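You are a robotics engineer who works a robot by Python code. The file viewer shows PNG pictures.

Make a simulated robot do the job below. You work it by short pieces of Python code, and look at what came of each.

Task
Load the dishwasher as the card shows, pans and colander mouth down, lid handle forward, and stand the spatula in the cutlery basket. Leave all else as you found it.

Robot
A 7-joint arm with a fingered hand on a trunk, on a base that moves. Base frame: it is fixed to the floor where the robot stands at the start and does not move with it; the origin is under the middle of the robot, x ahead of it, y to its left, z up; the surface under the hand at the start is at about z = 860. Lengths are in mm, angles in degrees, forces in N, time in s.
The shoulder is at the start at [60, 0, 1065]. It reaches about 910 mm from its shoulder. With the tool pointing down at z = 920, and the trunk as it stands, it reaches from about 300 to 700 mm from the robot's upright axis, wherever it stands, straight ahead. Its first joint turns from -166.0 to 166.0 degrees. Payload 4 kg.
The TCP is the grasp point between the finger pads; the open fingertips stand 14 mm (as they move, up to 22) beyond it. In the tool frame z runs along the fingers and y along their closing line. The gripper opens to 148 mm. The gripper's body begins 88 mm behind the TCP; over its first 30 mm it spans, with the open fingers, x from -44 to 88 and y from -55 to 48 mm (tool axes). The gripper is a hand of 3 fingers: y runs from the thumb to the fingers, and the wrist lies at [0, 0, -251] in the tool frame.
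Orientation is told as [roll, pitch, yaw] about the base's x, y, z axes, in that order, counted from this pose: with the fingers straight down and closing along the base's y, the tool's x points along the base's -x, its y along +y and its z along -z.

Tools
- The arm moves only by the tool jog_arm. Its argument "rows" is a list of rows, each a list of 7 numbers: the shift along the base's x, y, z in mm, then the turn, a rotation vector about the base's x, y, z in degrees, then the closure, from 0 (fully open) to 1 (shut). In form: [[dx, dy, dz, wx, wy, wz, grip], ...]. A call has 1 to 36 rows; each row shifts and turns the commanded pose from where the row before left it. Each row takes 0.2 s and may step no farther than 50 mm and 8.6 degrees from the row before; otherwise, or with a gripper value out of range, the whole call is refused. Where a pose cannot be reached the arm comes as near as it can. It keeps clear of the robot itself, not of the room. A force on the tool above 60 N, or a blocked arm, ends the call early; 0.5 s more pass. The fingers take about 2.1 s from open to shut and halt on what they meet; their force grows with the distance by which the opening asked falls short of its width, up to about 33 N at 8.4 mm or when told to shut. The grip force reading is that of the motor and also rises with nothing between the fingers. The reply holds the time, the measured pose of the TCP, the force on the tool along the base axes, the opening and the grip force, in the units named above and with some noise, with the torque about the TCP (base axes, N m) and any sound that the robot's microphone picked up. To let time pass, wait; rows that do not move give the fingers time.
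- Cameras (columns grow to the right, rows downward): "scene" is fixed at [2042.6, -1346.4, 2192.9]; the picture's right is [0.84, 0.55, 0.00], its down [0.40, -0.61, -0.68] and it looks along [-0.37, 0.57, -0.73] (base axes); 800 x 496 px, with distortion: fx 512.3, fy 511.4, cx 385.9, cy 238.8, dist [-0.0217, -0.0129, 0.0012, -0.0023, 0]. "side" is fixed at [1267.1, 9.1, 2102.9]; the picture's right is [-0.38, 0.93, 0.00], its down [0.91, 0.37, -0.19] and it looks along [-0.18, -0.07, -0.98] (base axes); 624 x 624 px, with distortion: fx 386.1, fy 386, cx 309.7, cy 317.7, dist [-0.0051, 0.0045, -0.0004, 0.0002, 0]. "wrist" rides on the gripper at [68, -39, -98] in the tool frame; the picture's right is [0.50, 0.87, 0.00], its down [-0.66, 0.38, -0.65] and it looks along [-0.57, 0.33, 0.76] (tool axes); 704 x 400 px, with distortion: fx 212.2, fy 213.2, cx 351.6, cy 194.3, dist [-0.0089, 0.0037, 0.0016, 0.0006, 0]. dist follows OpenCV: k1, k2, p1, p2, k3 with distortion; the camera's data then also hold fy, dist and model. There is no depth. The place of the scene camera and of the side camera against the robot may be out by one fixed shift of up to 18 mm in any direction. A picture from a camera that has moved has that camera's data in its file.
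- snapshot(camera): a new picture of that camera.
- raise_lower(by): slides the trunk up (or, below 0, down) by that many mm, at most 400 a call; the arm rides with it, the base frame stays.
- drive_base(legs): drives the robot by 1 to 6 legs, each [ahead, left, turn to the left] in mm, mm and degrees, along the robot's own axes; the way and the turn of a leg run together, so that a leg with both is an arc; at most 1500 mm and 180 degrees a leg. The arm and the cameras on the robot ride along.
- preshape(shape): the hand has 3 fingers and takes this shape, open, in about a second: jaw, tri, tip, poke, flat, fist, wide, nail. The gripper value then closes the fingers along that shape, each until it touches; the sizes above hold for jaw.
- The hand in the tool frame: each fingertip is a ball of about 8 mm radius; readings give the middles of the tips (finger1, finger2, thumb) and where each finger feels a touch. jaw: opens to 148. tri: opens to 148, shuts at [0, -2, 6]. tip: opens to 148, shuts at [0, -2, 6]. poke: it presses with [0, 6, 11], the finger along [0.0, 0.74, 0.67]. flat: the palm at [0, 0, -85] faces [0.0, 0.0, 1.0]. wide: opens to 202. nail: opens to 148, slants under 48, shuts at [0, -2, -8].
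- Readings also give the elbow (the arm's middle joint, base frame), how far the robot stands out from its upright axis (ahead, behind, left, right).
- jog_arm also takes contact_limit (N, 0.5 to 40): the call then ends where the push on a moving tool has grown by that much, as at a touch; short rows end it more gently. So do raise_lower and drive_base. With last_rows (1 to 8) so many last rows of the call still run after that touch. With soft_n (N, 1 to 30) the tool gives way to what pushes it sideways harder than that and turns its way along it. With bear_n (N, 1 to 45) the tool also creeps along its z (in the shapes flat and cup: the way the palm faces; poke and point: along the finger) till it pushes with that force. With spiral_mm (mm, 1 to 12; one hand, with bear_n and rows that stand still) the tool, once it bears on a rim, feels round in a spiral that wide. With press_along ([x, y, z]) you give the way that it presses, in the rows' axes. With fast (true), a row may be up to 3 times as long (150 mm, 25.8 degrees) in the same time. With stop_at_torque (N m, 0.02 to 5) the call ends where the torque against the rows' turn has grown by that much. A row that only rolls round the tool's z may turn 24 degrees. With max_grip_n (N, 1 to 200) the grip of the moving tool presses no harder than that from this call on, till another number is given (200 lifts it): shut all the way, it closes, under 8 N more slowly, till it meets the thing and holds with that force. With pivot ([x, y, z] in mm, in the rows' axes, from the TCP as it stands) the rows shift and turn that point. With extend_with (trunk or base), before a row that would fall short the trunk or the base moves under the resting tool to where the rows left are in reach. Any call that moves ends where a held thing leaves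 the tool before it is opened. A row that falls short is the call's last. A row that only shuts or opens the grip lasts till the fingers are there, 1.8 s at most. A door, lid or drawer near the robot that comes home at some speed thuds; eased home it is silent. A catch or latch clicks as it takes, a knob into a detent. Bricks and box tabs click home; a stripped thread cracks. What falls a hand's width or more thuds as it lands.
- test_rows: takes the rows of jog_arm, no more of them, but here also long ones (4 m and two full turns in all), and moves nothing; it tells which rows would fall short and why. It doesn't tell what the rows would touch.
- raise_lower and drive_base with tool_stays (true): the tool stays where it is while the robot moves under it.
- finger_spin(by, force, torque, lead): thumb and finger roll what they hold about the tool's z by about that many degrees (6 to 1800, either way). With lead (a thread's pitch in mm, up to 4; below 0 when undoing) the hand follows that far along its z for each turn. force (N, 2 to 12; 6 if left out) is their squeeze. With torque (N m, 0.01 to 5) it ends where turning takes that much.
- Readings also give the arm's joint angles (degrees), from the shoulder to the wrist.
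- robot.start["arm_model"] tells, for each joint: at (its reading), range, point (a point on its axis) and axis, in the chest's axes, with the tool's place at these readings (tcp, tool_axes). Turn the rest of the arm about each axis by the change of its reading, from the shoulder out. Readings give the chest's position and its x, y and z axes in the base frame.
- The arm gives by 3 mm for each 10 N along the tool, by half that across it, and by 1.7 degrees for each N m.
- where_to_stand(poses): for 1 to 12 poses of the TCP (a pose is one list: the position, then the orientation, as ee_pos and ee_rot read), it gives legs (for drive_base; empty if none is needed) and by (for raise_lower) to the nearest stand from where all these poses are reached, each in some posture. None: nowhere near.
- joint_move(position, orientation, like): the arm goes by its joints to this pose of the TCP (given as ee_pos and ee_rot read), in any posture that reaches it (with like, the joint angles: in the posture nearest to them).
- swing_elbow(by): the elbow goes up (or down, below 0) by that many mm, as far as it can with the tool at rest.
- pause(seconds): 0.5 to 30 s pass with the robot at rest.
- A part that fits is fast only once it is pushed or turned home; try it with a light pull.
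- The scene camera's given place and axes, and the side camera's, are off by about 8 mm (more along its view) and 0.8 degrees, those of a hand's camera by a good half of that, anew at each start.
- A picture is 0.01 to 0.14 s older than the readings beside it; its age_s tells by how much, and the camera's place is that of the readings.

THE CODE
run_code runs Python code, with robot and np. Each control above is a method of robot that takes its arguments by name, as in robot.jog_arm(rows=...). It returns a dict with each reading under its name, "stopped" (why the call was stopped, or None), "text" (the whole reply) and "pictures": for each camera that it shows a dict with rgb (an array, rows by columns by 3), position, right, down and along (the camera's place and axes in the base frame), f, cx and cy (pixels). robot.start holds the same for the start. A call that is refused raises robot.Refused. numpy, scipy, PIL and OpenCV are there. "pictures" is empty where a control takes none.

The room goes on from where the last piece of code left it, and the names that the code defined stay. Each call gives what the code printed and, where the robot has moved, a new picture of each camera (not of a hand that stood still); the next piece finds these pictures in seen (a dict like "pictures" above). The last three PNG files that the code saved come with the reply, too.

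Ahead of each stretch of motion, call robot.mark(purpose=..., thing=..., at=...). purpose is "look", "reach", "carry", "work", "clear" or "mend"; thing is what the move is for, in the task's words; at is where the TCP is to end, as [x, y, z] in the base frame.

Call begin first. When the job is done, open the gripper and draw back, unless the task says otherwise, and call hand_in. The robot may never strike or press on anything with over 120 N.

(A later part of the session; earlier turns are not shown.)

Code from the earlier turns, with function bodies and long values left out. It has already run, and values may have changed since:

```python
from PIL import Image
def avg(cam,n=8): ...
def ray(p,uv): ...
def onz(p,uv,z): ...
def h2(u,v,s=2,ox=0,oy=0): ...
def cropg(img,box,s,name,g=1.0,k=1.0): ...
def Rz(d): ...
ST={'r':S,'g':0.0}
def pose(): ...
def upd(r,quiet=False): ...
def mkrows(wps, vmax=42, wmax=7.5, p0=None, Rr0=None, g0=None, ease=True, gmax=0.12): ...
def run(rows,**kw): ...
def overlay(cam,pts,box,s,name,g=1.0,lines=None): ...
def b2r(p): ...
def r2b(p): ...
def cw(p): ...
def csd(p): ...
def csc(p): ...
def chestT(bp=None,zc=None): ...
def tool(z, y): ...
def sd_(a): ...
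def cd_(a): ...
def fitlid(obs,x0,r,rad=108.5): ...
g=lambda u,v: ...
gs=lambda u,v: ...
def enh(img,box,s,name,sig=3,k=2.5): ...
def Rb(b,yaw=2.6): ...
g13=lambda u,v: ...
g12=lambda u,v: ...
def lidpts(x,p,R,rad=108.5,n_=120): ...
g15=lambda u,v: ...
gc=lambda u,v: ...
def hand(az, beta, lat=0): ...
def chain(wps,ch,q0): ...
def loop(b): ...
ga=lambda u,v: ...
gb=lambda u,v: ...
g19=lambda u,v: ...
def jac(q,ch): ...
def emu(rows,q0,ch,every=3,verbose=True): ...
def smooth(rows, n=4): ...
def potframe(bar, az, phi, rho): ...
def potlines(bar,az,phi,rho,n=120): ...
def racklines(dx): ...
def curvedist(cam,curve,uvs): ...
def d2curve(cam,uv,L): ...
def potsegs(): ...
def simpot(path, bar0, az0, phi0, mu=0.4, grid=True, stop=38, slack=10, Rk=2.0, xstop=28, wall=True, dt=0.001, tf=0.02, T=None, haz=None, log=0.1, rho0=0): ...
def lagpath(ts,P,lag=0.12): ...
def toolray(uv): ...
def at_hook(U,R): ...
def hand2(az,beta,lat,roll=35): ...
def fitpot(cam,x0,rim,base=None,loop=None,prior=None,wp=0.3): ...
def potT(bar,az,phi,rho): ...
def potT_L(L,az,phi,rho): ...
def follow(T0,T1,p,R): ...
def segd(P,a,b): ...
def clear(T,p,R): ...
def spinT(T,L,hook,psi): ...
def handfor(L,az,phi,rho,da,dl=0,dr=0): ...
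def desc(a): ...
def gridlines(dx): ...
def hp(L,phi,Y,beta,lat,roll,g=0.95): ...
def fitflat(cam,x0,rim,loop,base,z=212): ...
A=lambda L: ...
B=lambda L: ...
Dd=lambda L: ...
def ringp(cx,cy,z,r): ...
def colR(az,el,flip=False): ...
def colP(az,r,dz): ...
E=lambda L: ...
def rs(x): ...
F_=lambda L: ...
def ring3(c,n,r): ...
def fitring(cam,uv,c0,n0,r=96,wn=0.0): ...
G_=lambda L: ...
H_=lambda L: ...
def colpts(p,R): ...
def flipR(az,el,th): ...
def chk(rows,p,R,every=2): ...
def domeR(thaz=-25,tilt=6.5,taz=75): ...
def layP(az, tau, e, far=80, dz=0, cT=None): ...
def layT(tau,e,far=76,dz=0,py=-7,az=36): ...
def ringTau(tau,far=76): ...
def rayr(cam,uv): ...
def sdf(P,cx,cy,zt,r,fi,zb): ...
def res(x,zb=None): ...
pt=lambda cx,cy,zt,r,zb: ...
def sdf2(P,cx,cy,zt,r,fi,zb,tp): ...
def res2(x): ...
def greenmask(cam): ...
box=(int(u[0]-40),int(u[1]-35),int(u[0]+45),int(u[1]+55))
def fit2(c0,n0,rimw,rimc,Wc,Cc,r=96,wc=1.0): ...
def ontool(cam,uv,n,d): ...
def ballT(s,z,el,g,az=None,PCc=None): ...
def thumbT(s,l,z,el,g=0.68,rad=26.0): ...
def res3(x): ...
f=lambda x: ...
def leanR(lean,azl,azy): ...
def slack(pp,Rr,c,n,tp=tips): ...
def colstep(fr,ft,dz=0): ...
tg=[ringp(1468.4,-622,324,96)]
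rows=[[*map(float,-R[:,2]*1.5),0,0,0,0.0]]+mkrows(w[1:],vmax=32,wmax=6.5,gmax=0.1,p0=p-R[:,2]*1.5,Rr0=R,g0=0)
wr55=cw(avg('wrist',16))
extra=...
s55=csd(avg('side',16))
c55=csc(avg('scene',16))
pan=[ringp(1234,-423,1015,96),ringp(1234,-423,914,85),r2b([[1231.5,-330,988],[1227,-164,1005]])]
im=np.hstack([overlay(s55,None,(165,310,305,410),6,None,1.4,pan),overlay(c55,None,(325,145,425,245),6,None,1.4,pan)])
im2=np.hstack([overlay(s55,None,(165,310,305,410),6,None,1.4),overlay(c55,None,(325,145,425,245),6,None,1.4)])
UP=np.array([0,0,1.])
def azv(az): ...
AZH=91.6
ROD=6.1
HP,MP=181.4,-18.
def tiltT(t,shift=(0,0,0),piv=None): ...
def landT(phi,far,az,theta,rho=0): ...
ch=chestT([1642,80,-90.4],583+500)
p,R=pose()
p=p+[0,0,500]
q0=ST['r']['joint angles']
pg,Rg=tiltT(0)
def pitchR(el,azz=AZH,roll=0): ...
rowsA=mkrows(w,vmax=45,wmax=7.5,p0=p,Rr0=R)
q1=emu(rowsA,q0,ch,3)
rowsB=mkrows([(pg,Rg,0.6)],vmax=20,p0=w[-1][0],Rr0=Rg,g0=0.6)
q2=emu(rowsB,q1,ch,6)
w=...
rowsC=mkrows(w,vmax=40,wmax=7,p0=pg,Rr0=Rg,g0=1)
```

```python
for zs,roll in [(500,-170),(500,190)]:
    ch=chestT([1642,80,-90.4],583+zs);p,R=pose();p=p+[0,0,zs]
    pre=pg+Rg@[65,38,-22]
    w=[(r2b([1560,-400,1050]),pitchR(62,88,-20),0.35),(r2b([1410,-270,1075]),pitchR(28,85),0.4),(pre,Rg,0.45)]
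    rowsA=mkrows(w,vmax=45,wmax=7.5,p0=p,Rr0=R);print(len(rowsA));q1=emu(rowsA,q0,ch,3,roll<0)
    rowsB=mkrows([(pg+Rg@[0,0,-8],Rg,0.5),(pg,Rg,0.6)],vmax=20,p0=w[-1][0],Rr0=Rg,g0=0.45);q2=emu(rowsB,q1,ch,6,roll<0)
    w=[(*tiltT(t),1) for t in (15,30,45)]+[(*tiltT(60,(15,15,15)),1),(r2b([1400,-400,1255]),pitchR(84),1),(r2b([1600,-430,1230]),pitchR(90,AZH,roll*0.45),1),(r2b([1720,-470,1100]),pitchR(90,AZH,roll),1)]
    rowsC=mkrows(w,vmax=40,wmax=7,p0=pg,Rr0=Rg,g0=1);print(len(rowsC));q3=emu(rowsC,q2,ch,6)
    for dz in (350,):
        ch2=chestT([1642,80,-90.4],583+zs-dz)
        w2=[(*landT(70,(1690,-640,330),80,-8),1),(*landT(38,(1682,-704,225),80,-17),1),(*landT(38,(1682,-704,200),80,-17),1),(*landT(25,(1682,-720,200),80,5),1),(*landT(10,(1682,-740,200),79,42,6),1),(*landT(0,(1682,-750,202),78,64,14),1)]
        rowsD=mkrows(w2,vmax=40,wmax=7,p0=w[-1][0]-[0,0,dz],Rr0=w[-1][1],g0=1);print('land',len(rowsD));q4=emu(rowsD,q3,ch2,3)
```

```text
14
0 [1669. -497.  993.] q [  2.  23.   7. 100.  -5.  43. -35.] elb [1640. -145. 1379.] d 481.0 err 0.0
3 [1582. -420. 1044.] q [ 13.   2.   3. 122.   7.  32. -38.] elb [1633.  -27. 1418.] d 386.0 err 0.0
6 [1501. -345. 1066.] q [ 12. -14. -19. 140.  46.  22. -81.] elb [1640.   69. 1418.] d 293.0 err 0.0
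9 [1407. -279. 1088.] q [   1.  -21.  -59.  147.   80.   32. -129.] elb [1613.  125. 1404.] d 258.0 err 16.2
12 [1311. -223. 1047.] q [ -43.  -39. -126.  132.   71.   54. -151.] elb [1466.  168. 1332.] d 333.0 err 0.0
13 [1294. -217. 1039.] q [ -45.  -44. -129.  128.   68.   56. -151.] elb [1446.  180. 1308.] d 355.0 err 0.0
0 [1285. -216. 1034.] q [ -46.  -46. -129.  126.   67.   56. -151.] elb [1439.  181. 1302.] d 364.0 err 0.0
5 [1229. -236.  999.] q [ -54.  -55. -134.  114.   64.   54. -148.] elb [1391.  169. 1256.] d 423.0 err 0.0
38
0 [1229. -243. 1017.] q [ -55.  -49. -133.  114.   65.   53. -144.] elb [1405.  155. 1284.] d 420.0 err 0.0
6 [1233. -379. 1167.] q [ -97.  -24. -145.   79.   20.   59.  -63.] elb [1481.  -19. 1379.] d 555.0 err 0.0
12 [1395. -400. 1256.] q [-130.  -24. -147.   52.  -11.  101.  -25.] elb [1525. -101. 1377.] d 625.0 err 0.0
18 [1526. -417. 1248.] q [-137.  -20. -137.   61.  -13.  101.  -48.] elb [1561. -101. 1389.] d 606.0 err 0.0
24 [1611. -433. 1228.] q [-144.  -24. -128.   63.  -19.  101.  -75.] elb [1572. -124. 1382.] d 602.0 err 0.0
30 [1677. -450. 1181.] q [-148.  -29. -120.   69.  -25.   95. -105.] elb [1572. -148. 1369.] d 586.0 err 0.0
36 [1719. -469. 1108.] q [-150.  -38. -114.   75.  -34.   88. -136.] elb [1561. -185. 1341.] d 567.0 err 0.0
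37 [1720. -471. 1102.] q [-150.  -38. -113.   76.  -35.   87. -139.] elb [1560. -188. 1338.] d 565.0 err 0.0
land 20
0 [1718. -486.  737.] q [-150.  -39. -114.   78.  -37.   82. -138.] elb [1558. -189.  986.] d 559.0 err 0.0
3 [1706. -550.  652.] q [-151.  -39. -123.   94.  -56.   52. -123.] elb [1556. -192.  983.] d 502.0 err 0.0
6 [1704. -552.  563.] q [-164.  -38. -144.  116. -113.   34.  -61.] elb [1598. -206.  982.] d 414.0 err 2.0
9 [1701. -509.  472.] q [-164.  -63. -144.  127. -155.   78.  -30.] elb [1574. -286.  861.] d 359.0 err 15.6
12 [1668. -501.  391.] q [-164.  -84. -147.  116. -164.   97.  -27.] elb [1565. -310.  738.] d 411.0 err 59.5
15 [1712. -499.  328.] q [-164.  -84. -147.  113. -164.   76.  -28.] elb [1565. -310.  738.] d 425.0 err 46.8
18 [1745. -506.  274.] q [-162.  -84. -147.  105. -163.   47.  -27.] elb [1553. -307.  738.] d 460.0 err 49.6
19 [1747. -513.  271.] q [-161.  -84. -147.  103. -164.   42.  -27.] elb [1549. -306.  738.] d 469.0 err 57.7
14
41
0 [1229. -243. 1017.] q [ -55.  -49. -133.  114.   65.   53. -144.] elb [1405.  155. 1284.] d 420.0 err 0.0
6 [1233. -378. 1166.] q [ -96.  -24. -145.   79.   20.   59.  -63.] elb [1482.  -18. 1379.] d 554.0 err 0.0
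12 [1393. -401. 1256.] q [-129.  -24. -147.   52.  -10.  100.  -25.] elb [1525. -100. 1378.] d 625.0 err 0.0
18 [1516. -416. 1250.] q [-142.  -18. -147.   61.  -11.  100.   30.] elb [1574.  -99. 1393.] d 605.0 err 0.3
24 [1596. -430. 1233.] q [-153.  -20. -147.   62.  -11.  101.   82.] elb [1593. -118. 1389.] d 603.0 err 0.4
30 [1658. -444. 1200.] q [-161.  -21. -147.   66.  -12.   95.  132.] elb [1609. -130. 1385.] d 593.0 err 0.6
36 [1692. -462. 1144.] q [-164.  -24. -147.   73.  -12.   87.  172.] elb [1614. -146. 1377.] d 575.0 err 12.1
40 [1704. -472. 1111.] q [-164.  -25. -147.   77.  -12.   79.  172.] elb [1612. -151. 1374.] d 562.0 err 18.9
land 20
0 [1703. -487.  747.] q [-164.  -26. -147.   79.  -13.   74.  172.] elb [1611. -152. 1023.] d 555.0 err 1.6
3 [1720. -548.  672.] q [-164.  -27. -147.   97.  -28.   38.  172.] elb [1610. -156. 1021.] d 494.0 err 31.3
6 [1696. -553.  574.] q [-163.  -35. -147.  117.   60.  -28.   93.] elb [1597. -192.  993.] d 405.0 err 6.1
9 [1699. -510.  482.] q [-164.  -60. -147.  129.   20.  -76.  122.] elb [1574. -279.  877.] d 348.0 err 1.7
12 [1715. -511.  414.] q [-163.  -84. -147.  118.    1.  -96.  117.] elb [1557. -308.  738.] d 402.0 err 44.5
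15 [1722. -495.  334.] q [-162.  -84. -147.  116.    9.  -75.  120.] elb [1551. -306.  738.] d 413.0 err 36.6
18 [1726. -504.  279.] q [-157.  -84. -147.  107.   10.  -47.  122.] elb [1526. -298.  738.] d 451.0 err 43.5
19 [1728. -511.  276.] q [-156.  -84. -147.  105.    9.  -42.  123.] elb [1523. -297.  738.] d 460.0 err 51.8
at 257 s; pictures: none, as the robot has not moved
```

```python
zs=500
ch=chestT([1642,80,-90.4],583+zs);p,R=pose();p=p+[0,0,zs]
pre=pg+Rg@[62,36,-20]
wA=[(r2b([1490,-410,1055]),pitchR(74,100,-15),0.35),(r2b([1362,-310,1070]),pitchR(44,98),0.42),(pre,Rg,0.45)]
rowsA=mkrows(wA,vmax=45,wmax=7.5,p0=p,Rr0=R);print(len(rowsA));q1=emu(rowsA,q0,ch,2)
rowsB=mkrows([(pg+Rg@[0,0,-8],Rg,0.5),(pg,Rg,0.6)],vmax=20,p0=wA[-1][0],Rr0=Rg,g0=0.45);q2=emu(rowsB,q1,ch,6)
for roll in (-170,190):
    w=[(*tiltT(t),1) for t in (15,30,45)]+[(*tiltT(60,(15,15,15)),1),(r2b([1400,-400,1255]),pitchR(84),1),(r2b([1600,-430,1230]),pitchR(90,AZH,roll*0.45),1),(r2b([1720,-470,1100]),pitchR(90,AZH,roll),1)]
    rowsC=mkrows(w,vmax=40,wmax=7,p0=pg,Rr0=Rg,g0=1);print(len(rowsC));q3=emu(rowsC,q2,ch,6)
    for dz in (350,):
        ch2=chestT([1642,80,-90.4],583+zs-dz)
        w2=[(*landT(70,(1690,-640,330),80,-8),1),(*landT(38,(1682,-704,225),80,-17),1),(*landT(38,(1682,-704,200),80,-17),1),(*landT(25,(1682,-720,200),80,5),1),(*landT(10,(1682,-740,200),79,42,6),1),(*landT(0,(1682,-750,202),78,64,14),1)]
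        rowsD=mkrows(w2,vmax=40,wmax=7,p0=w[-1][0]-[0,0,dz],Rr0=w[-1][1],g0=1);print('land',len(rowsD));q4=emu(rowsD,q3,ch2,3)
```

```text
16
0 [1664. -502.  991.] q [  3.  25.   7.  97.  -5.  46. -37.] elb [1637. -154. 1374.] d 492.0 err 0.0
2 [1590. -467. 1025.] q [ 12.  17.   6. 103.   2.  47. -44.] elb [1616. -109. 1395.] d 469.0 err 0.0
4 [1515. -426. 1051.] q [ 22.  11.   3. 106.   9.  50. -53.] elb [1605.  -72. 1407.] d 455.0 err 0.0
6 [1448. -382. 1063.] q [ 34.   5.  -1. 114.  25.  46. -71.] elb [1603.  -35. 1415.] d 422.0 err 0.0
8 [1391. -337. 1070.] q [ 45.   3.  -8. 121.  48.  48. -97.] elb [1599.  -15. 1417.] d 391.0 err 0.0
10 [1349. -297. 1071.] q [  55.    6.  -14.  125.   67.   57. -120.] elb [1577.  -14. 1414.] d 368.0 err 0.0
12 [1317. -260. 1061.] q [  65.   16.  -18.  128.   80.   73. -141.] elb [1524.  -22. 1398.] d 355.0 err 0.0
14 [1294. -226. 1042.] q [  74.   29.  -18.  128.   88.   90. -156.] elb [1451.  -21. 1360.] d 356.0 err 0.0
15 [1291. -219. 1037.] q [  76.   33.  -17.  127.   89.   94. -159.] elb [1434.  -18. 1348.] d 358.0 err 0.0
0 [1282. -218. 1032.] q [  77.   34.  -17.  126.   89.   94. -159.] elb [1427.  -19. 1342.] d 367.0 err 0.0
5 [1229. -236.  999.] q [  76.   44.  -15.  114.   92.   93. -156.] elb [1388.  -30. 1303.] d 423.0 err 0.0
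38
0 [1229. -243. 1017.] q [  74.   39.  -16.  114.   91.   89. -152.] elb [1410.  -34. 1324.] d 420.0 err 0.0
6 [1233. -379. 1167.] q [ 43.  22. -23.  79.  46.  68. -78.] elb [1523.  -86. 1382.] d 555.0 err 0.0
12 [1395. -400. 1256.] q [ 16.  24. -28.  52.  16. 101. -40.] elb [1579. -134. 1378.] d 625.0 err 0.0
18 [1526. -417. 1248.] q [  2.  18. -19.  61.   8. 100. -62.] elb [1623. -114. 1394.] d 606.0 err 0.0
24 [1611. -433. 1228.] q [ -4.  18. -10.  63.   3.  99. -91.] elb [1643. -120. 1391.] d 602.0 err 0.0
30 [1677. -450. 1181.] q [  -6.   20.   -2.   69.    1.   91. -123.] elb [1655. -128. 1387.] d 586.0 err 0.0
36 [1719. -469. 1108.] q [  -5.   24.    6.   75.   -2.   81. -158.] elb [1660. -150. 1376.] d 567.0 err 0.0
37 [1720. -471. 1102.] q [  -5.   25.    6.   76.   -3.   80. -161.] elb [1660. -152. 1374.] d 565.0 err 0.0
land 20
0 [1718. -486.  737.] q [  -5.   25.    6.   78.   -4.   74. -160.] elb [1660. -153. 1023.] d 559.0 err 0.0
3 [1706. -550.  652.] q [  -9.   27.    1.   94.  -13.   38. -152.] elb [1670. -161. 1018.] d 502.0 err 0.0
6 [1706. -552.  563.] q [ -46.   39.  -40.  115.  -27.   -8. -121.] elb [1793. -161.  976.] d 414.0 err 0.0
9 [1716. -508.  472.] q [ -71.   77.  -53.  127.   14.  -41. -117.] elb [1946. -119.  787.] d 360.0 err 0.0
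12 [1721. -488.  367.] q [ -78.  101.  -44.  115.   45.  -42. -120.] elb [1953.  -76.  641.] d 415.0 err 0.0
15 [1731. -472.  295.] q [ -65.   93.  -39.  113.   20.  -41. -113.] elb [1935. -143.  687.] d 426.0 err 0.0
18 [1738. -475.  236.] q [ -45.   88.  -31.  104.  -10.  -41. -106.] elb [1864. -235.  716.] d 462.0 err 0.0
19 [1739. -476.  227.] q [ -41.   88.  -30.  102.  -15.  -41. -104.] elb [1849. -247.  715.] d 471.0 err 0.0
41
0 [1229. -243. 1017.] q [  74.   39.  -16.  114.   91.   90. -152.] elb [1410.  -34. 1324.] d 420.0 err 0.0
6 [1233. -378. 1166.] q [ 43.  22. -23.  79.  46.  68. -78.] elb [1524.  -85. 1383.] d 554.0 err 0.0
12 [1393. -401. 1256.] q [ 16.  24. -28.  52.  16. 101. -40.] elb [1578. -133. 1379.] d 625.0 err 0.0
18 [1515. -415. 1250.] q [ -6.  18. -32.  61.  10.  99.  16.] elb [1635. -116. 1393.] d 605.0 err 0.0
24 [1595. -430. 1233.] q [-18.  21. -36.  62.  12. 101.  66.] elb [1666. -126. 1388.] d 604.0 err 0.0
30 [1657. -444. 1200.] q [-29.  23. -42.  66.  15.  96. 114.] elb [1696. -129. 1382.] d 593.0 err 0.0
36 [1704. -461. 1142.] q [-39.  28. -48.  72.  20.  88. 157.] elb [1731. -138. 1369.] d 576.0 err 0.0
40 [1720. -471. 1102.] q [-46.  35. -60.  76.  31.  85. 172.] elb [1770. -149. 1347.] d 565.0 err 0.0
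land 20
0 [1718. -486.  737.] q [-47.  36. -61.  78.  31.  80. 171.] elb [1773. -150.  994.] d 559.0 err 0.0
3 [1706. -550.  652.] q [-50.  39. -58.  94.  40.  44. 165.] elb [1795. -151.  982.] d 502.0 err 0.0
6 [1706. -552.  563.] q [-24.  33. -13. 115.  54. -12. 144.] elb [1720. -177.  997.] d 414.0 err 0.0
9 [1716. -508.  472.] q [-16.  53.   5. 127.  30. -65. 172.] elb [1724. -259.  907.] d 360.0 err 0.0
12 [1721. -488.  367.] q [-12.  79.  10. 115.  26. -88. 172.] elb [1716. -309.  764.] d 415.0 err 0.0
15 [1731. -472.  295.] q [ -7.  79.  13. 113.  23. -68. 171.] elb [1690. -314.  764.] d 426.0 err 0.0
18 [1738. -475.  236.] q [  3.  81.  16. 104.  12. -43. 172.] elb [1633. -318.  751.] d 462.0 err 0.0
19 [1739. -476.  227.] q [  5.  82.  17. 102.  10. -39. 172.] elb [1619. -318.  743.] d 471.0 err 0.0
at 257 s; pictures: none, as the robot has not moved
```

```python
robot.mark(purpose='reach',thing='saucepan',at=[float(v) for v in pre])
upd(robot.raise_lower(by=400),quiet=True);upd(robot.raise_lower(by=100))
rowsA=mkrows(wA,vmax=44,wmax=7.3)
t=robot.test_rows(rows=rowsA);print(t['text'])
if 'every row is in reach' in t['text']:
    r=run(rowsA)
    wr56=cw(avg('wrist'));c56=csc(avg('scene'));s56=csd(avg('side'))
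    overlay(wr56,None,(0,0,704,400),2.4,'w.png',1.4,pan)
```

```text
t 264.3 stop: None pos [1730.5, -331.2, 978.0] rot [8.5, -8.6, -129.1] F [-0.4, 0.7, -0.4] M [-0.01, -0.01, -0.01] open 109.7 gf 0.0
  q [-0.6, 27.3, 6.7, 94.6, -5.9, 46.4, -36.1] elbow [1655.1, 4.5, 1364.7] base [1626.0, 251.4, -84.5] trunk [-515.0, 75.0]
   {'stopped': None, 'time_s': 264.3, 'ee_pos': [1730.5, -331.2, 978.0], 'ee_rot': [8.5, -8.6, -129.1], 'wrist_force': [-0.4, 0.7, -0.4], 'moment': [-0.01, -0.01, -0.01], 'opening': 109.7, 'grip_force': 0.0, 'shape': 'jaw', 'fingertips': [[54.0, 31.0, 5.8], [-53.8, 30.7, 6.1], [-0.5, -63.1, 6.0]], 'joint angles': [-0.6, 27.3, 6.7, 94.6, -5.9, 46.4, -36.1], 'elbow': [1655.1, 4.5, 1364.7], 'trunk travel left (down, up)': [-515.0, 75.0], 'robot x, y, heading': [1626.0, 251.4, -84.5], 'stands out': [667.0, 328.0, 312.0, 306.0], 'chest position': [1625.8, 252.0, 1079.3], 'chest axes': [[0.0974, -0.9952, -0.0001], [0.9952, 0.0974, -0.0001], [0.0001, -0.0001, 1.0]], 'stops so far': 1}
every row is in reach
fingertips at the last pose, as now bent (base frame): [[1360.0, -84.0, 1067.0], [1253.0, -98.0, 1068.0], [1305.0, -81.0, 974.0]]
t 268.2 stop: None pos [1303.8, -81.7, 1036.6] rot [83.7, -0.2, -172.5] F [0.0, -0.5, -0.1] M [-0.03, 0.03, 0.02] open 82.2 gf 0.0
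  q [75.3, 32.1, -18.3, 127.0, 88.6, 94.1, -158.4] elbow [1430.6, 132.8, 1346.7] base [1626.0, 251.5, -84.5] trunk [-515.0, 75.0]
   {'stopped': None, 'time_s': 268.2, 'ee_pos': [1303.8, -81.7, 1036.6], 'ee_rot': [83.7, -0.2, -172.5], 'wrist_force': [0.0, -0.5, -0.1], 'moment': [-0.03, 0.03, 0.02], 'opening': 82.2, 'grip_force': 0.0, 'shape': 'jaw', 'fingertips': [[41.8, 25.0, 6.4], [-42.4, 23.7, 6.0], [-0.4, -48.9, 6.3]], 'joint angles': [75.3, 32.1, -18.3, 127.0, 88.6, 94.1, -158.4], 'elbow': [1430.6, 132.8, 1346.7], "joints allow a turn about the tool's z of": [330.0, -10.0], 'trunk travel left (down, up)': [-515.0, 75.0], 'robot x, y, heading': [1626.0, 251.5, -84.5], 'stands out': [322.0, 328.0, 311.0, 425.0], 'chest position': [1625.6, 252.0, 1079.3], 'chest axes': [[0.0974, -0.9952, 0.0], [0.9952, 0.0974, 0.0001], [-0.0001, 0.0, 1.0]], 'stops so far': 1}
at 268 s; pictures: scene, wrist, side, w.png
```

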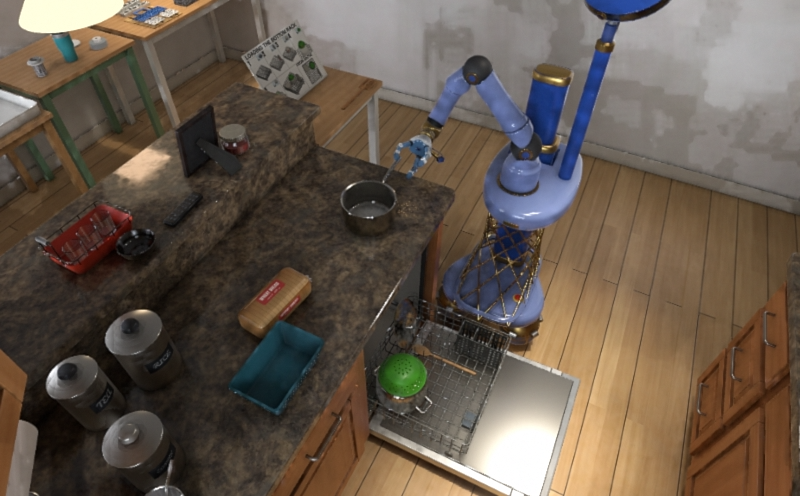

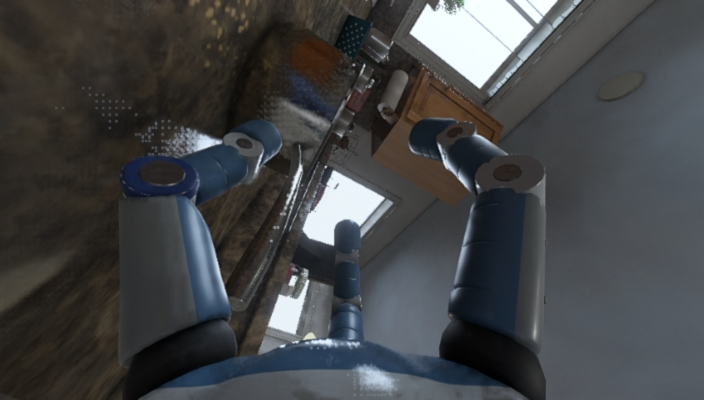

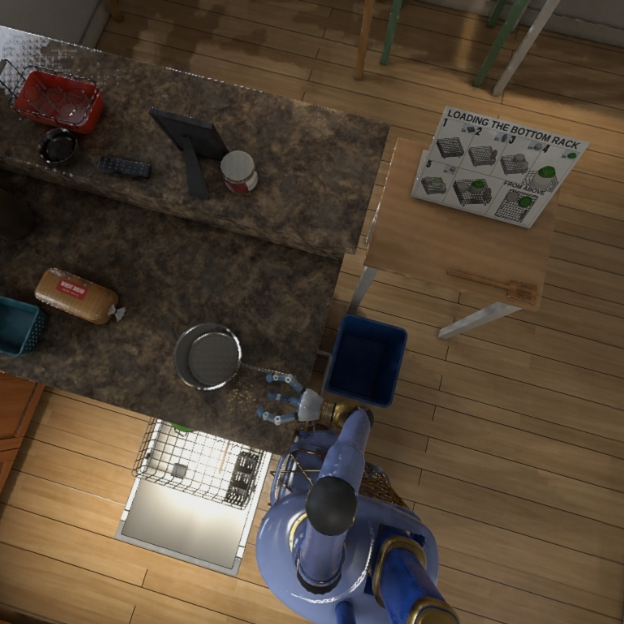

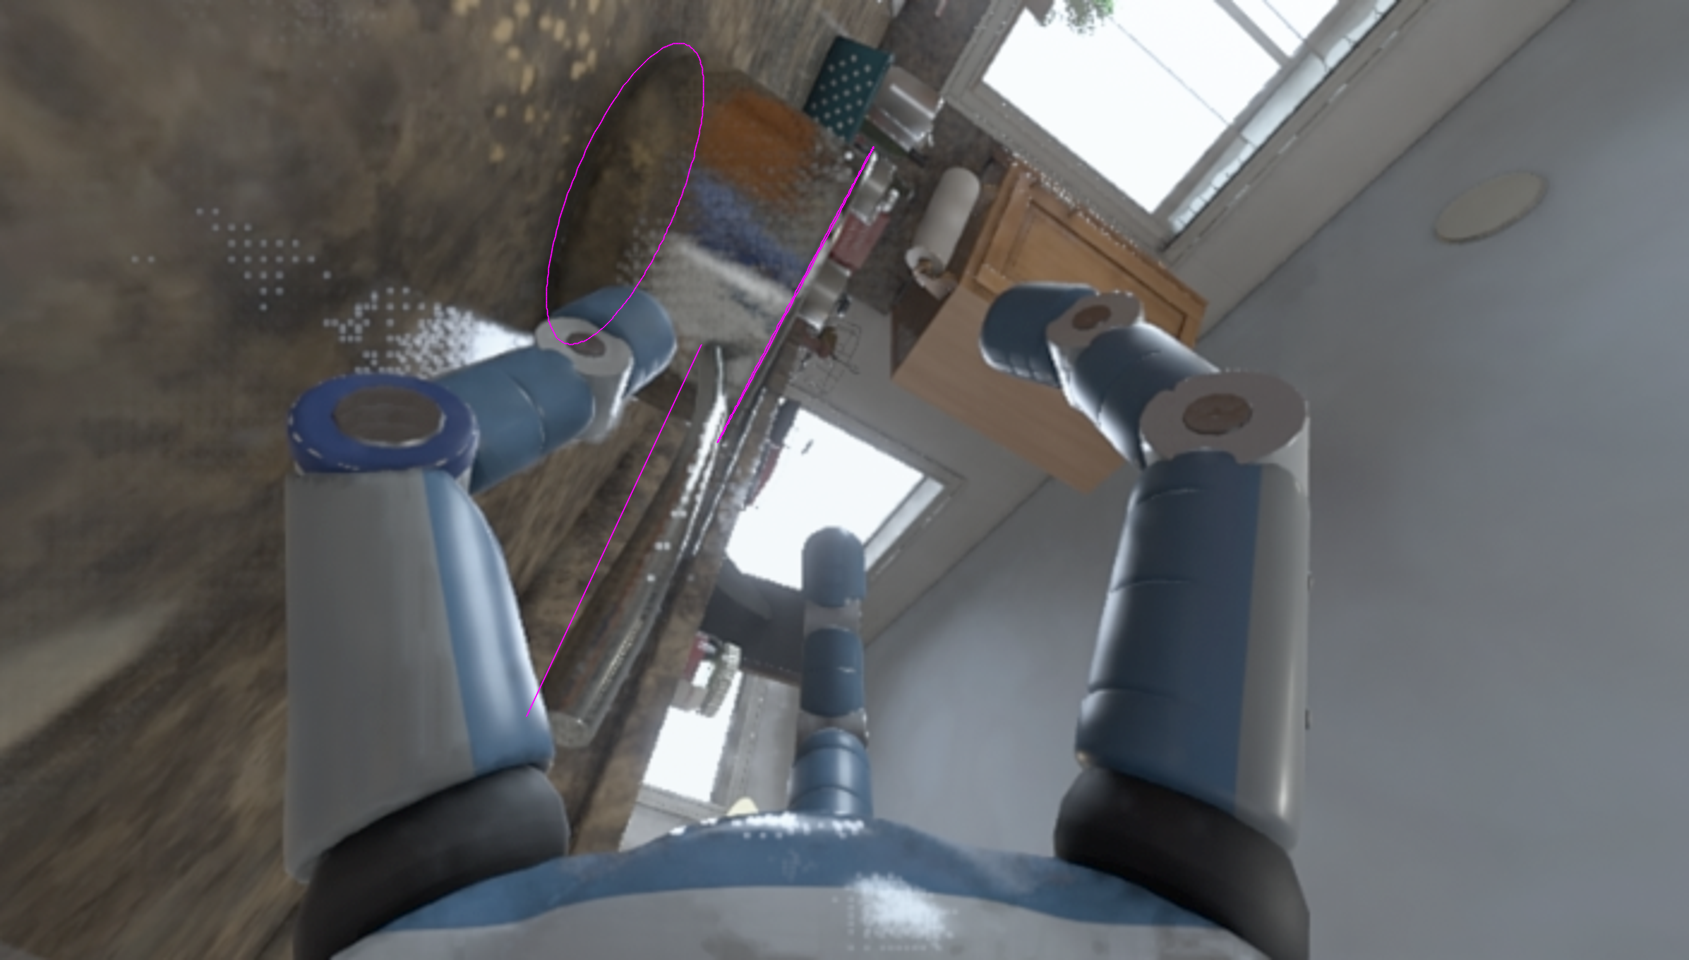

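```python
wr56=cw(avg('wrist',16));s56=csd(avg('side',16))
cropg(wr56['rgb'],(200,120,350,330),6,'w.png',1.7)
cropg(s56['rgb'],(225,345,325,415),12,'s.png',1.4)
print(b2r(np.array(wr56['position'])))
```

```text
[1353.4476038  -114.24962641 1013.19221141]
at 268 s; pictures: w.png, s.png
```

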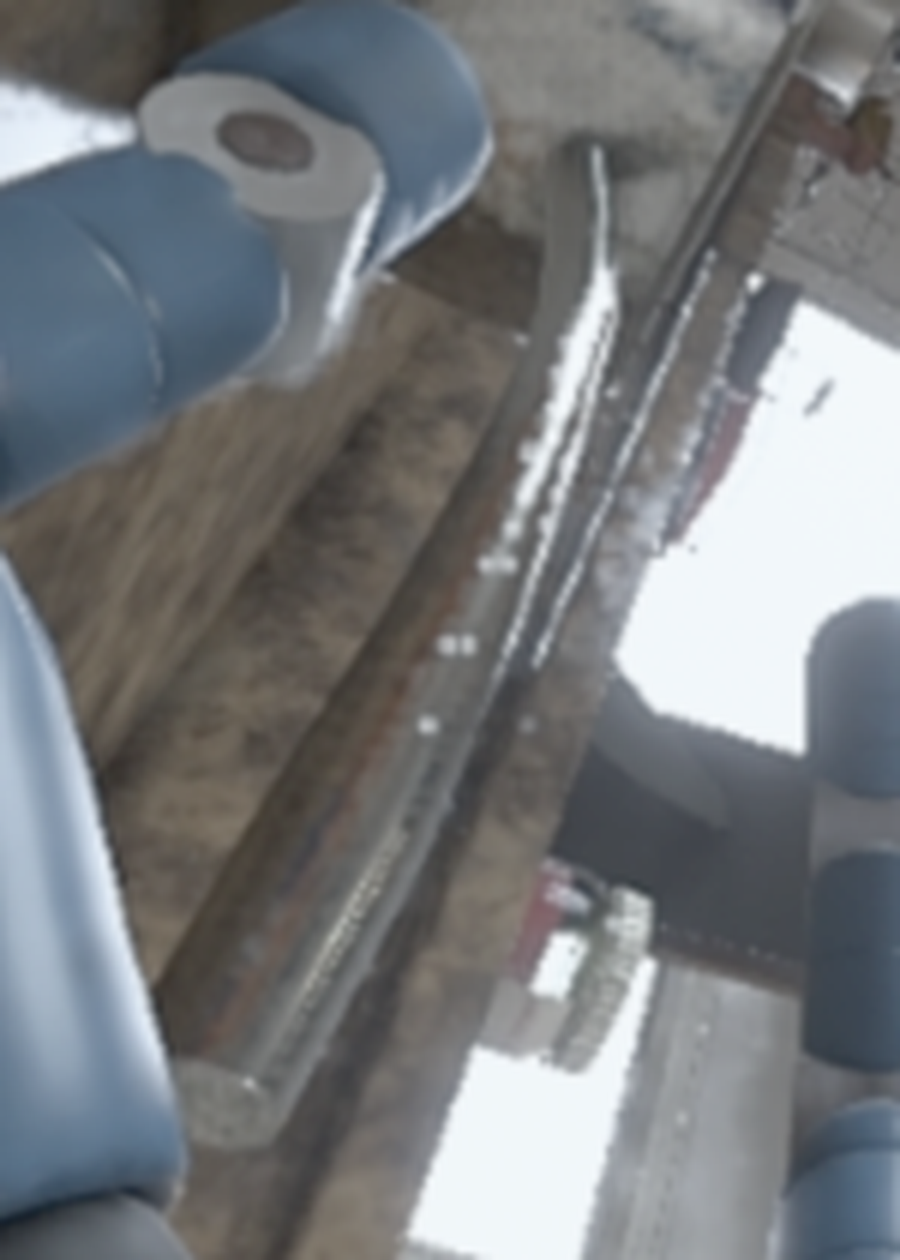

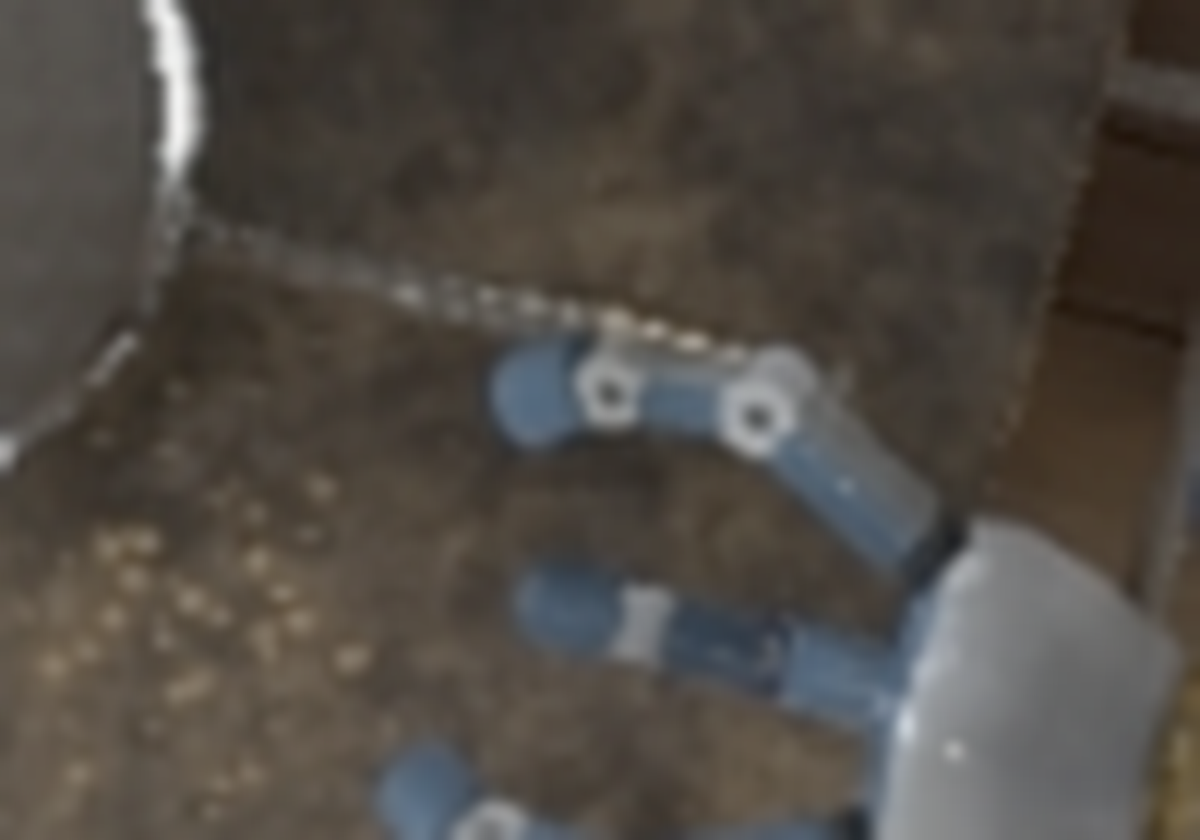

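```python
cropg(s55['rgb'],(235,355,305,390),16,'s.png',1.5)
# side camera: handle centre line (from the unobstructed picture)
A_=b2r(onz(s55,h2(470,925-600,6,165,310),995));B_=b2r(onz(s55,h2(778,1011-600,6,165,310),1011));print(A_,B_)
def onvert(cam,uv,A_,B_):
    o=b2r(np.array(cam['position']));d=b2r(ray(cam,np.array(uv,float)));n=np.cross(B_-A_,UP);t=((A_-o)@n)/(d@n);return o+t*d
lo=[(552,160),(538,300),(515,375),(450,510),(370,635),(280,780),(160,990)];hi=[(605,160),(620,300),(598,390),(545,560),(490,700),(410,890),(285,1125)]
for a_,b_ in zip(lo,hi):
    P1=onvert(wr56,h2(*a_,6,200,120),A_,B_);P2=onvert(wr56,h2(*b_,6,200,120),A_,B_);print(P1.round(1),P2.round(1))
print('end',onvert(wr56,h2(215,1105,6,200,120),A_,B_).round(1))
print('rim',[onvert(wr56,h2(*x,6,200,120),np.array([1234,-423,0.]),np.array([1234,-300,0.])).round(1) for x in [(800,10),(650,300)]])
p,R=pose();T=np.array(ST['r']['fingertips']);overlay(s56,[p+R@t for t in T],(225,345,325,455),9,'s2.png',1.4);
```

```text
[1228.57608569 -321.59216808  995.        ] [1228.22655535 -167.25481733 1011.        ]
[1228.6 -328.4  989.2] [1228.6 -338.   997. ]
[1228.5 -287.5 1000.5] [1228.5 -298.4 1011.8]
[1228.5 -268.  1003.5] [1228.5 -273.8 1015.2]
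[1228.4 -237.5 1005.4] [1228.4 -236.6 1019. ]
[1228.3 -214.4 1004.8] [1228.3 -212.7 1020.1]
[1228.3 -193.4 1004.5] [1228.3 -187.5 1020.8]
[1228.2 -170.7 1004.9] [1228.2 -163.7 1019.5]
end [1228.2 -163.5 1013.5]
rim [array([1234. , -450.1, 1017.3]), array([1234. , -294.4, 1016.1])]
at 268 s; pictures: s.png, s2.png
```

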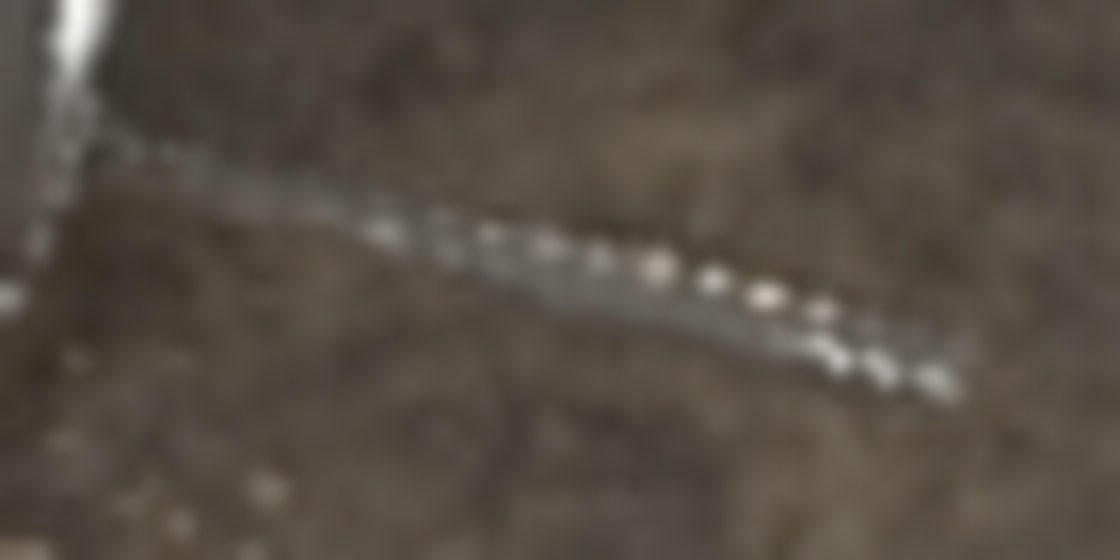

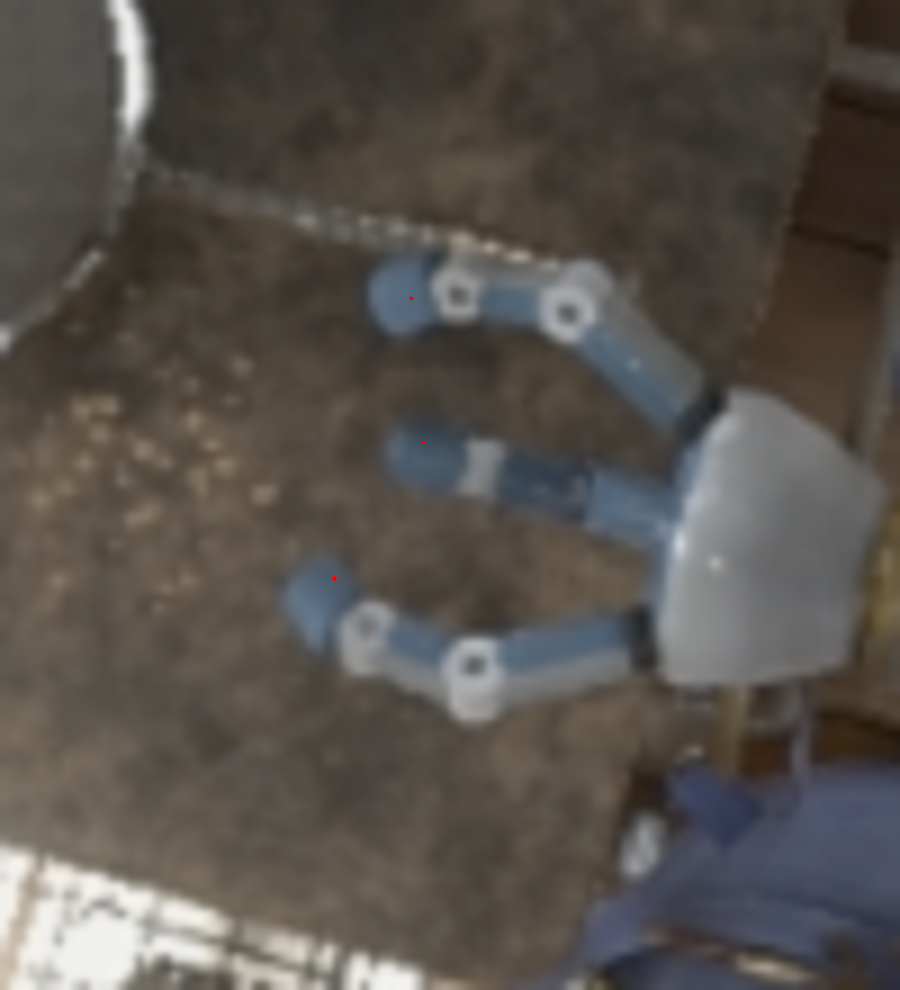

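```python
for uv,z in [((130,148),996),((390,215),1007),((600,277),1012),((955,360),1013)]: print(b2r(onz(s55,h2(*uv,16,235,355),z)).round(1))
AZH=91.0;ROD=0.5;HP,MP=182.,-4.
ball=np.array([1229.3,-241,1012.2]);Rg=pitchR(ROD,AZH);pg=r2b(ball)-Rg@[0,0,6]
wB=[(pg+Rg@[18,10,-9],Rg,0.5),(pg,Rg,0.62)]
rowsB=mkrows(wB,vmax=18,gmax=0.08);q2=emu(rowsB,ST['r']['joint angles'],chestT(),3)
robot.mark(purpose='reach',thing='saucepan',at=[float(v) for v in pg])
r=run(rowsB)
wr57=cw(avg('wrist'));s57=csd(avg('side'));p,R=pose()
overlay(wr57,None,(150,20,550,400),3,'w.png',1.6,[[p+R@[0,0,z] for z in np.arange(-80,90,5.)]])
overlay(s57,[p+R@t for t in np.array(ST['r']['fingertips'])],(225,325,325,415),10,'s.png',1.4);
```

```text
[1228.9 -322.1  996. ]
[1228. -272. 1007.]
[1228.5 -232.4 1012. ]
[1225.5 -168.1 1013. ]
0 [1280. -218. 1034.] q [  76.   34.  -18.  125.   89.   95. -158.] elb [1429.  -20. 1339.] d 369.0 err 0.0
3 [1235. -232. 1016.] q [  77.   44.  -14.  115.   94.   98. -157.] elb [1389.  -25. 1299.] d 416.0 err 0.0
4 [1231. -235. 1013.] q [  77.   44.  -14.  114.   95.   98. -157.] elb [1386.  -27. 1295.] d 421.0 err 0.0
t 269.7 stop: None pos [1246.8, -106.9, 1012.3] rot [89.4, 0.2, -172.7] F [-0.4, 0.1, -0.5] M [-0.01, -0.03, -0.04] open 53.4 gf 0.0
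  q [77.3, 44.7, -13.9, 113.3, 94.5, 98.1, -156.5] elbow [1378.8, 118.0, 1294.5] base [1626.0, 251.5, -84.5] trunk [-515.0, 75.0]
   {'stopped': None, 'time_s': 269.7, 'ee_pos': [1246.8, -106.9, 1012.3], 'ee_rot': [89.4, 0.2, -172.7], 'wrist_force': [-0.4, 0.1, -0.5], 'moment': [-0.01, -0.03, -0.04], 'opening': 53.4, 'grip_force': 0.0, 'shape': 'jaw', 'fingertips': [[26.7, 16.1, 5.3], [-28.1, 16.1, 5.3], [-0.9, -34.2, 5.6]], 'joint angles': [77.3, 44.7, -13.9, 113.3, 94.5, 98.1, -156.5], 'elbow': [1378.8, 118.0, 1294.5], "joints allow a turn about the tool's z of": [320.0, -10.0], 'trunk travel left (down, up)': [-515.0, 75.0], 'robot x, y, heading': [1626.0, 251.5, -84.5], 'stands out': [337.0, 328.0, 312.0, 479.0], 'chest position': [1625.7, 252.1, 1079.3], 'chest axes': [[0.0974, -0.9952, 0.0], [0.9952, 0.0974, 0.0], [0.0, 0.0, 1.0]], 'stops so far': 1}
at 270 s; pictures: scene, wrist, side, w.png, s.png
```

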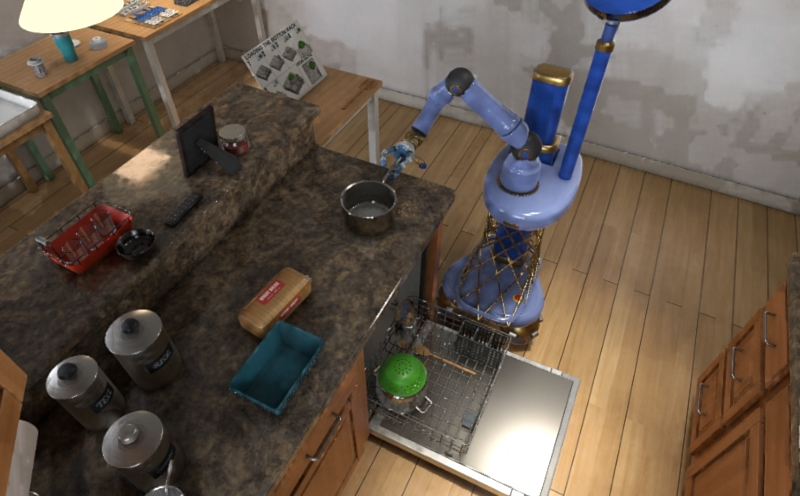

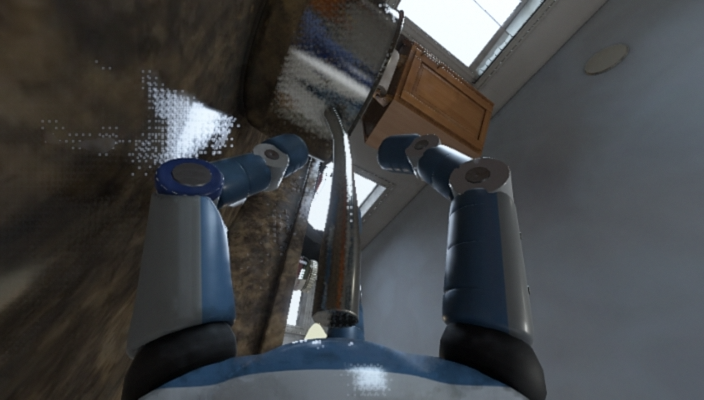

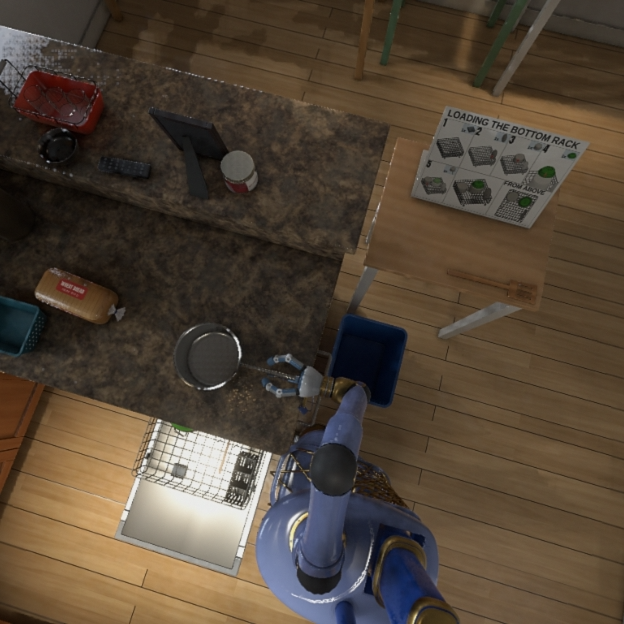

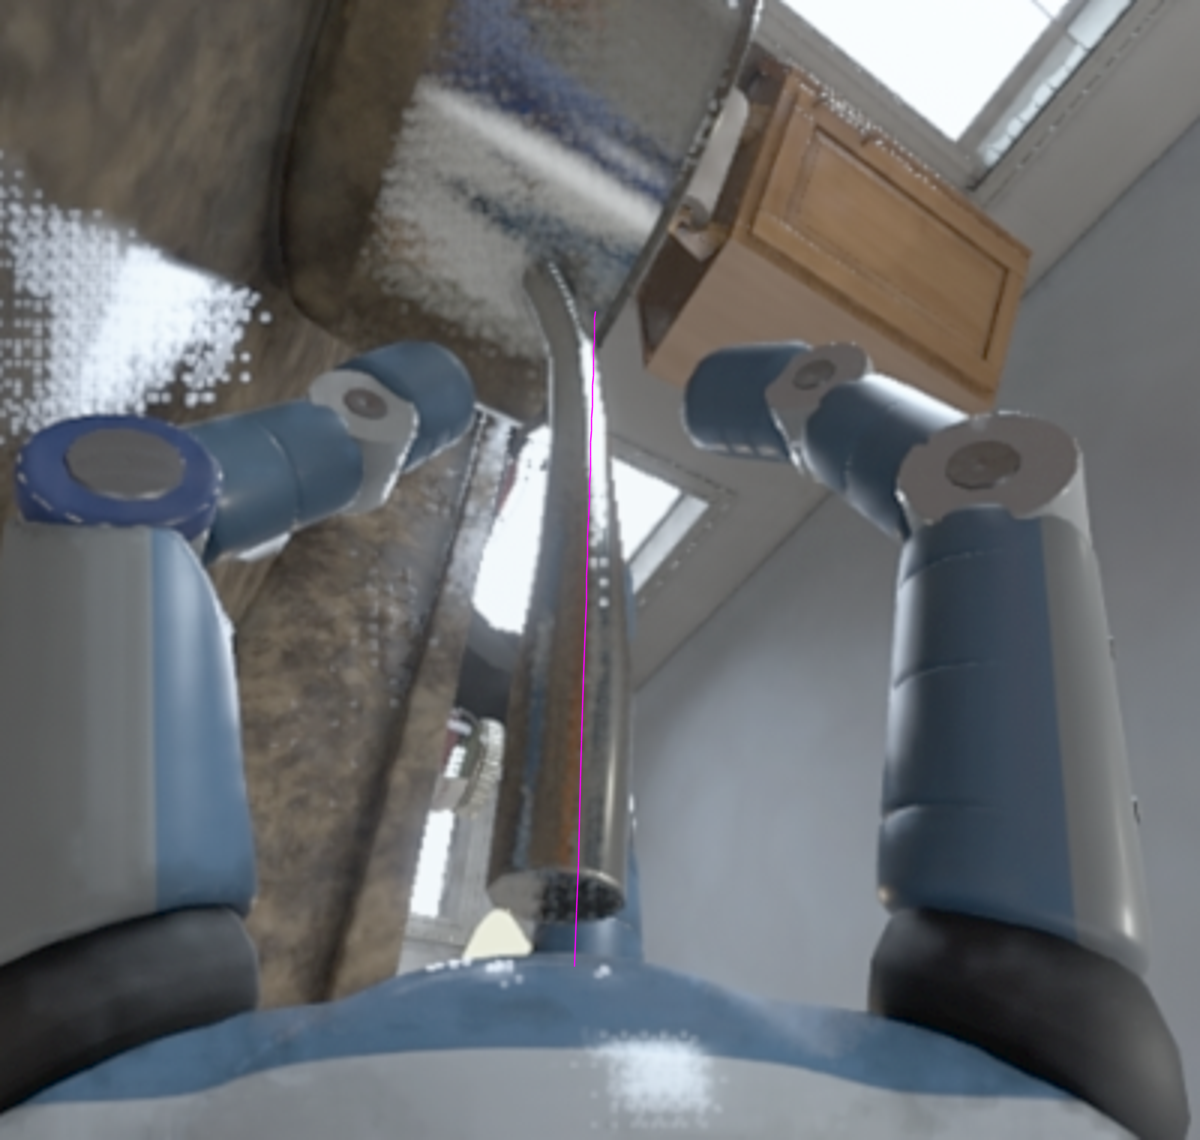

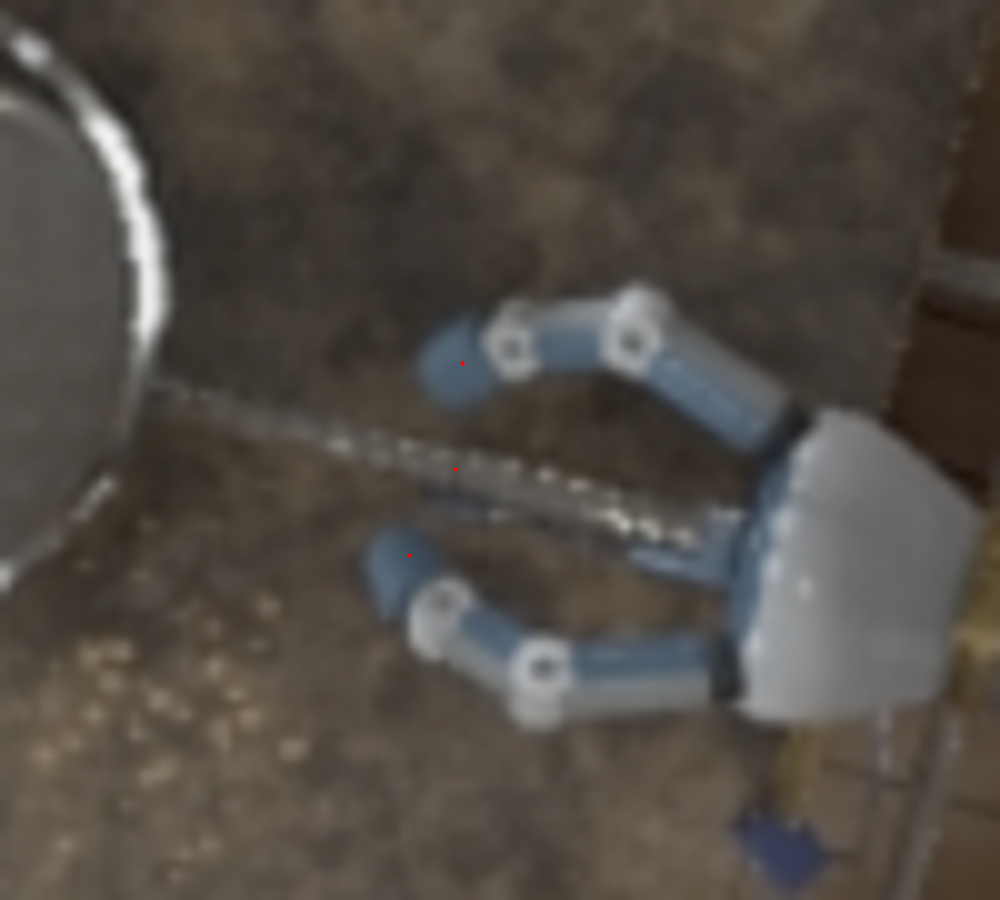

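```python
def tri2(c1,u1,c2,u2):
    o1=np.array(c1['position']);o2=np.array(c2['position']);d1=ray(c1,np.array(u1,float));d2=ray(c2,np.array(u2,float))
    t=np.linalg.lstsq(np.c_[d1,-d2],o2-o1,rcond=None)[0];P1=o1+t[0]*d1;P2=o2+t[1]*d2;return (P1+P2)/2,np.linalg.norm(P1-P2)
for nm,u1,u2 in [('end',(215,1105),(555,895)),('root',(578,150),(540,265))]:
    P,e=tri2(wr56,h2(*u1,6,200,120),wr57,h2(*u2,3,150,20));print(nm,b2r(P).round(1),e.round(1),'tool',((P-p)@R).round(1))
for uv in [(548,430),(607,430),(530,600),(628,600),(490,870),(626,870)]:
    print(uv,ontool(wr57,h2(*uv,3,150,20),[cd_(30),-sd_(30),0],0).round(1))
cropg(wr57['rgb'],(220,0,440,170),6,'w.png',1.7)
```

```text
end [1220.8 -165.9 1013.6] 0.9 tool [ -6.4   0.5 -70.9]
root [1231.5 -331.5  992.2] 0.4 tool [  0.5 -19.1  95.1]
(548, 430) [-4.7 -8.2 19.9]
(607, 430) [ 1.8  3.1 19.9]
(530, 600) [ -4.5  -7.7 -30.3]
(628, 600) [  3.4   5.9 -30.3]
(490, 870) [ -4.9  -8.5 -70.9]
(626, 870) [  2.7   4.7 -70.8]
at 270 s; pictures: w.png
```

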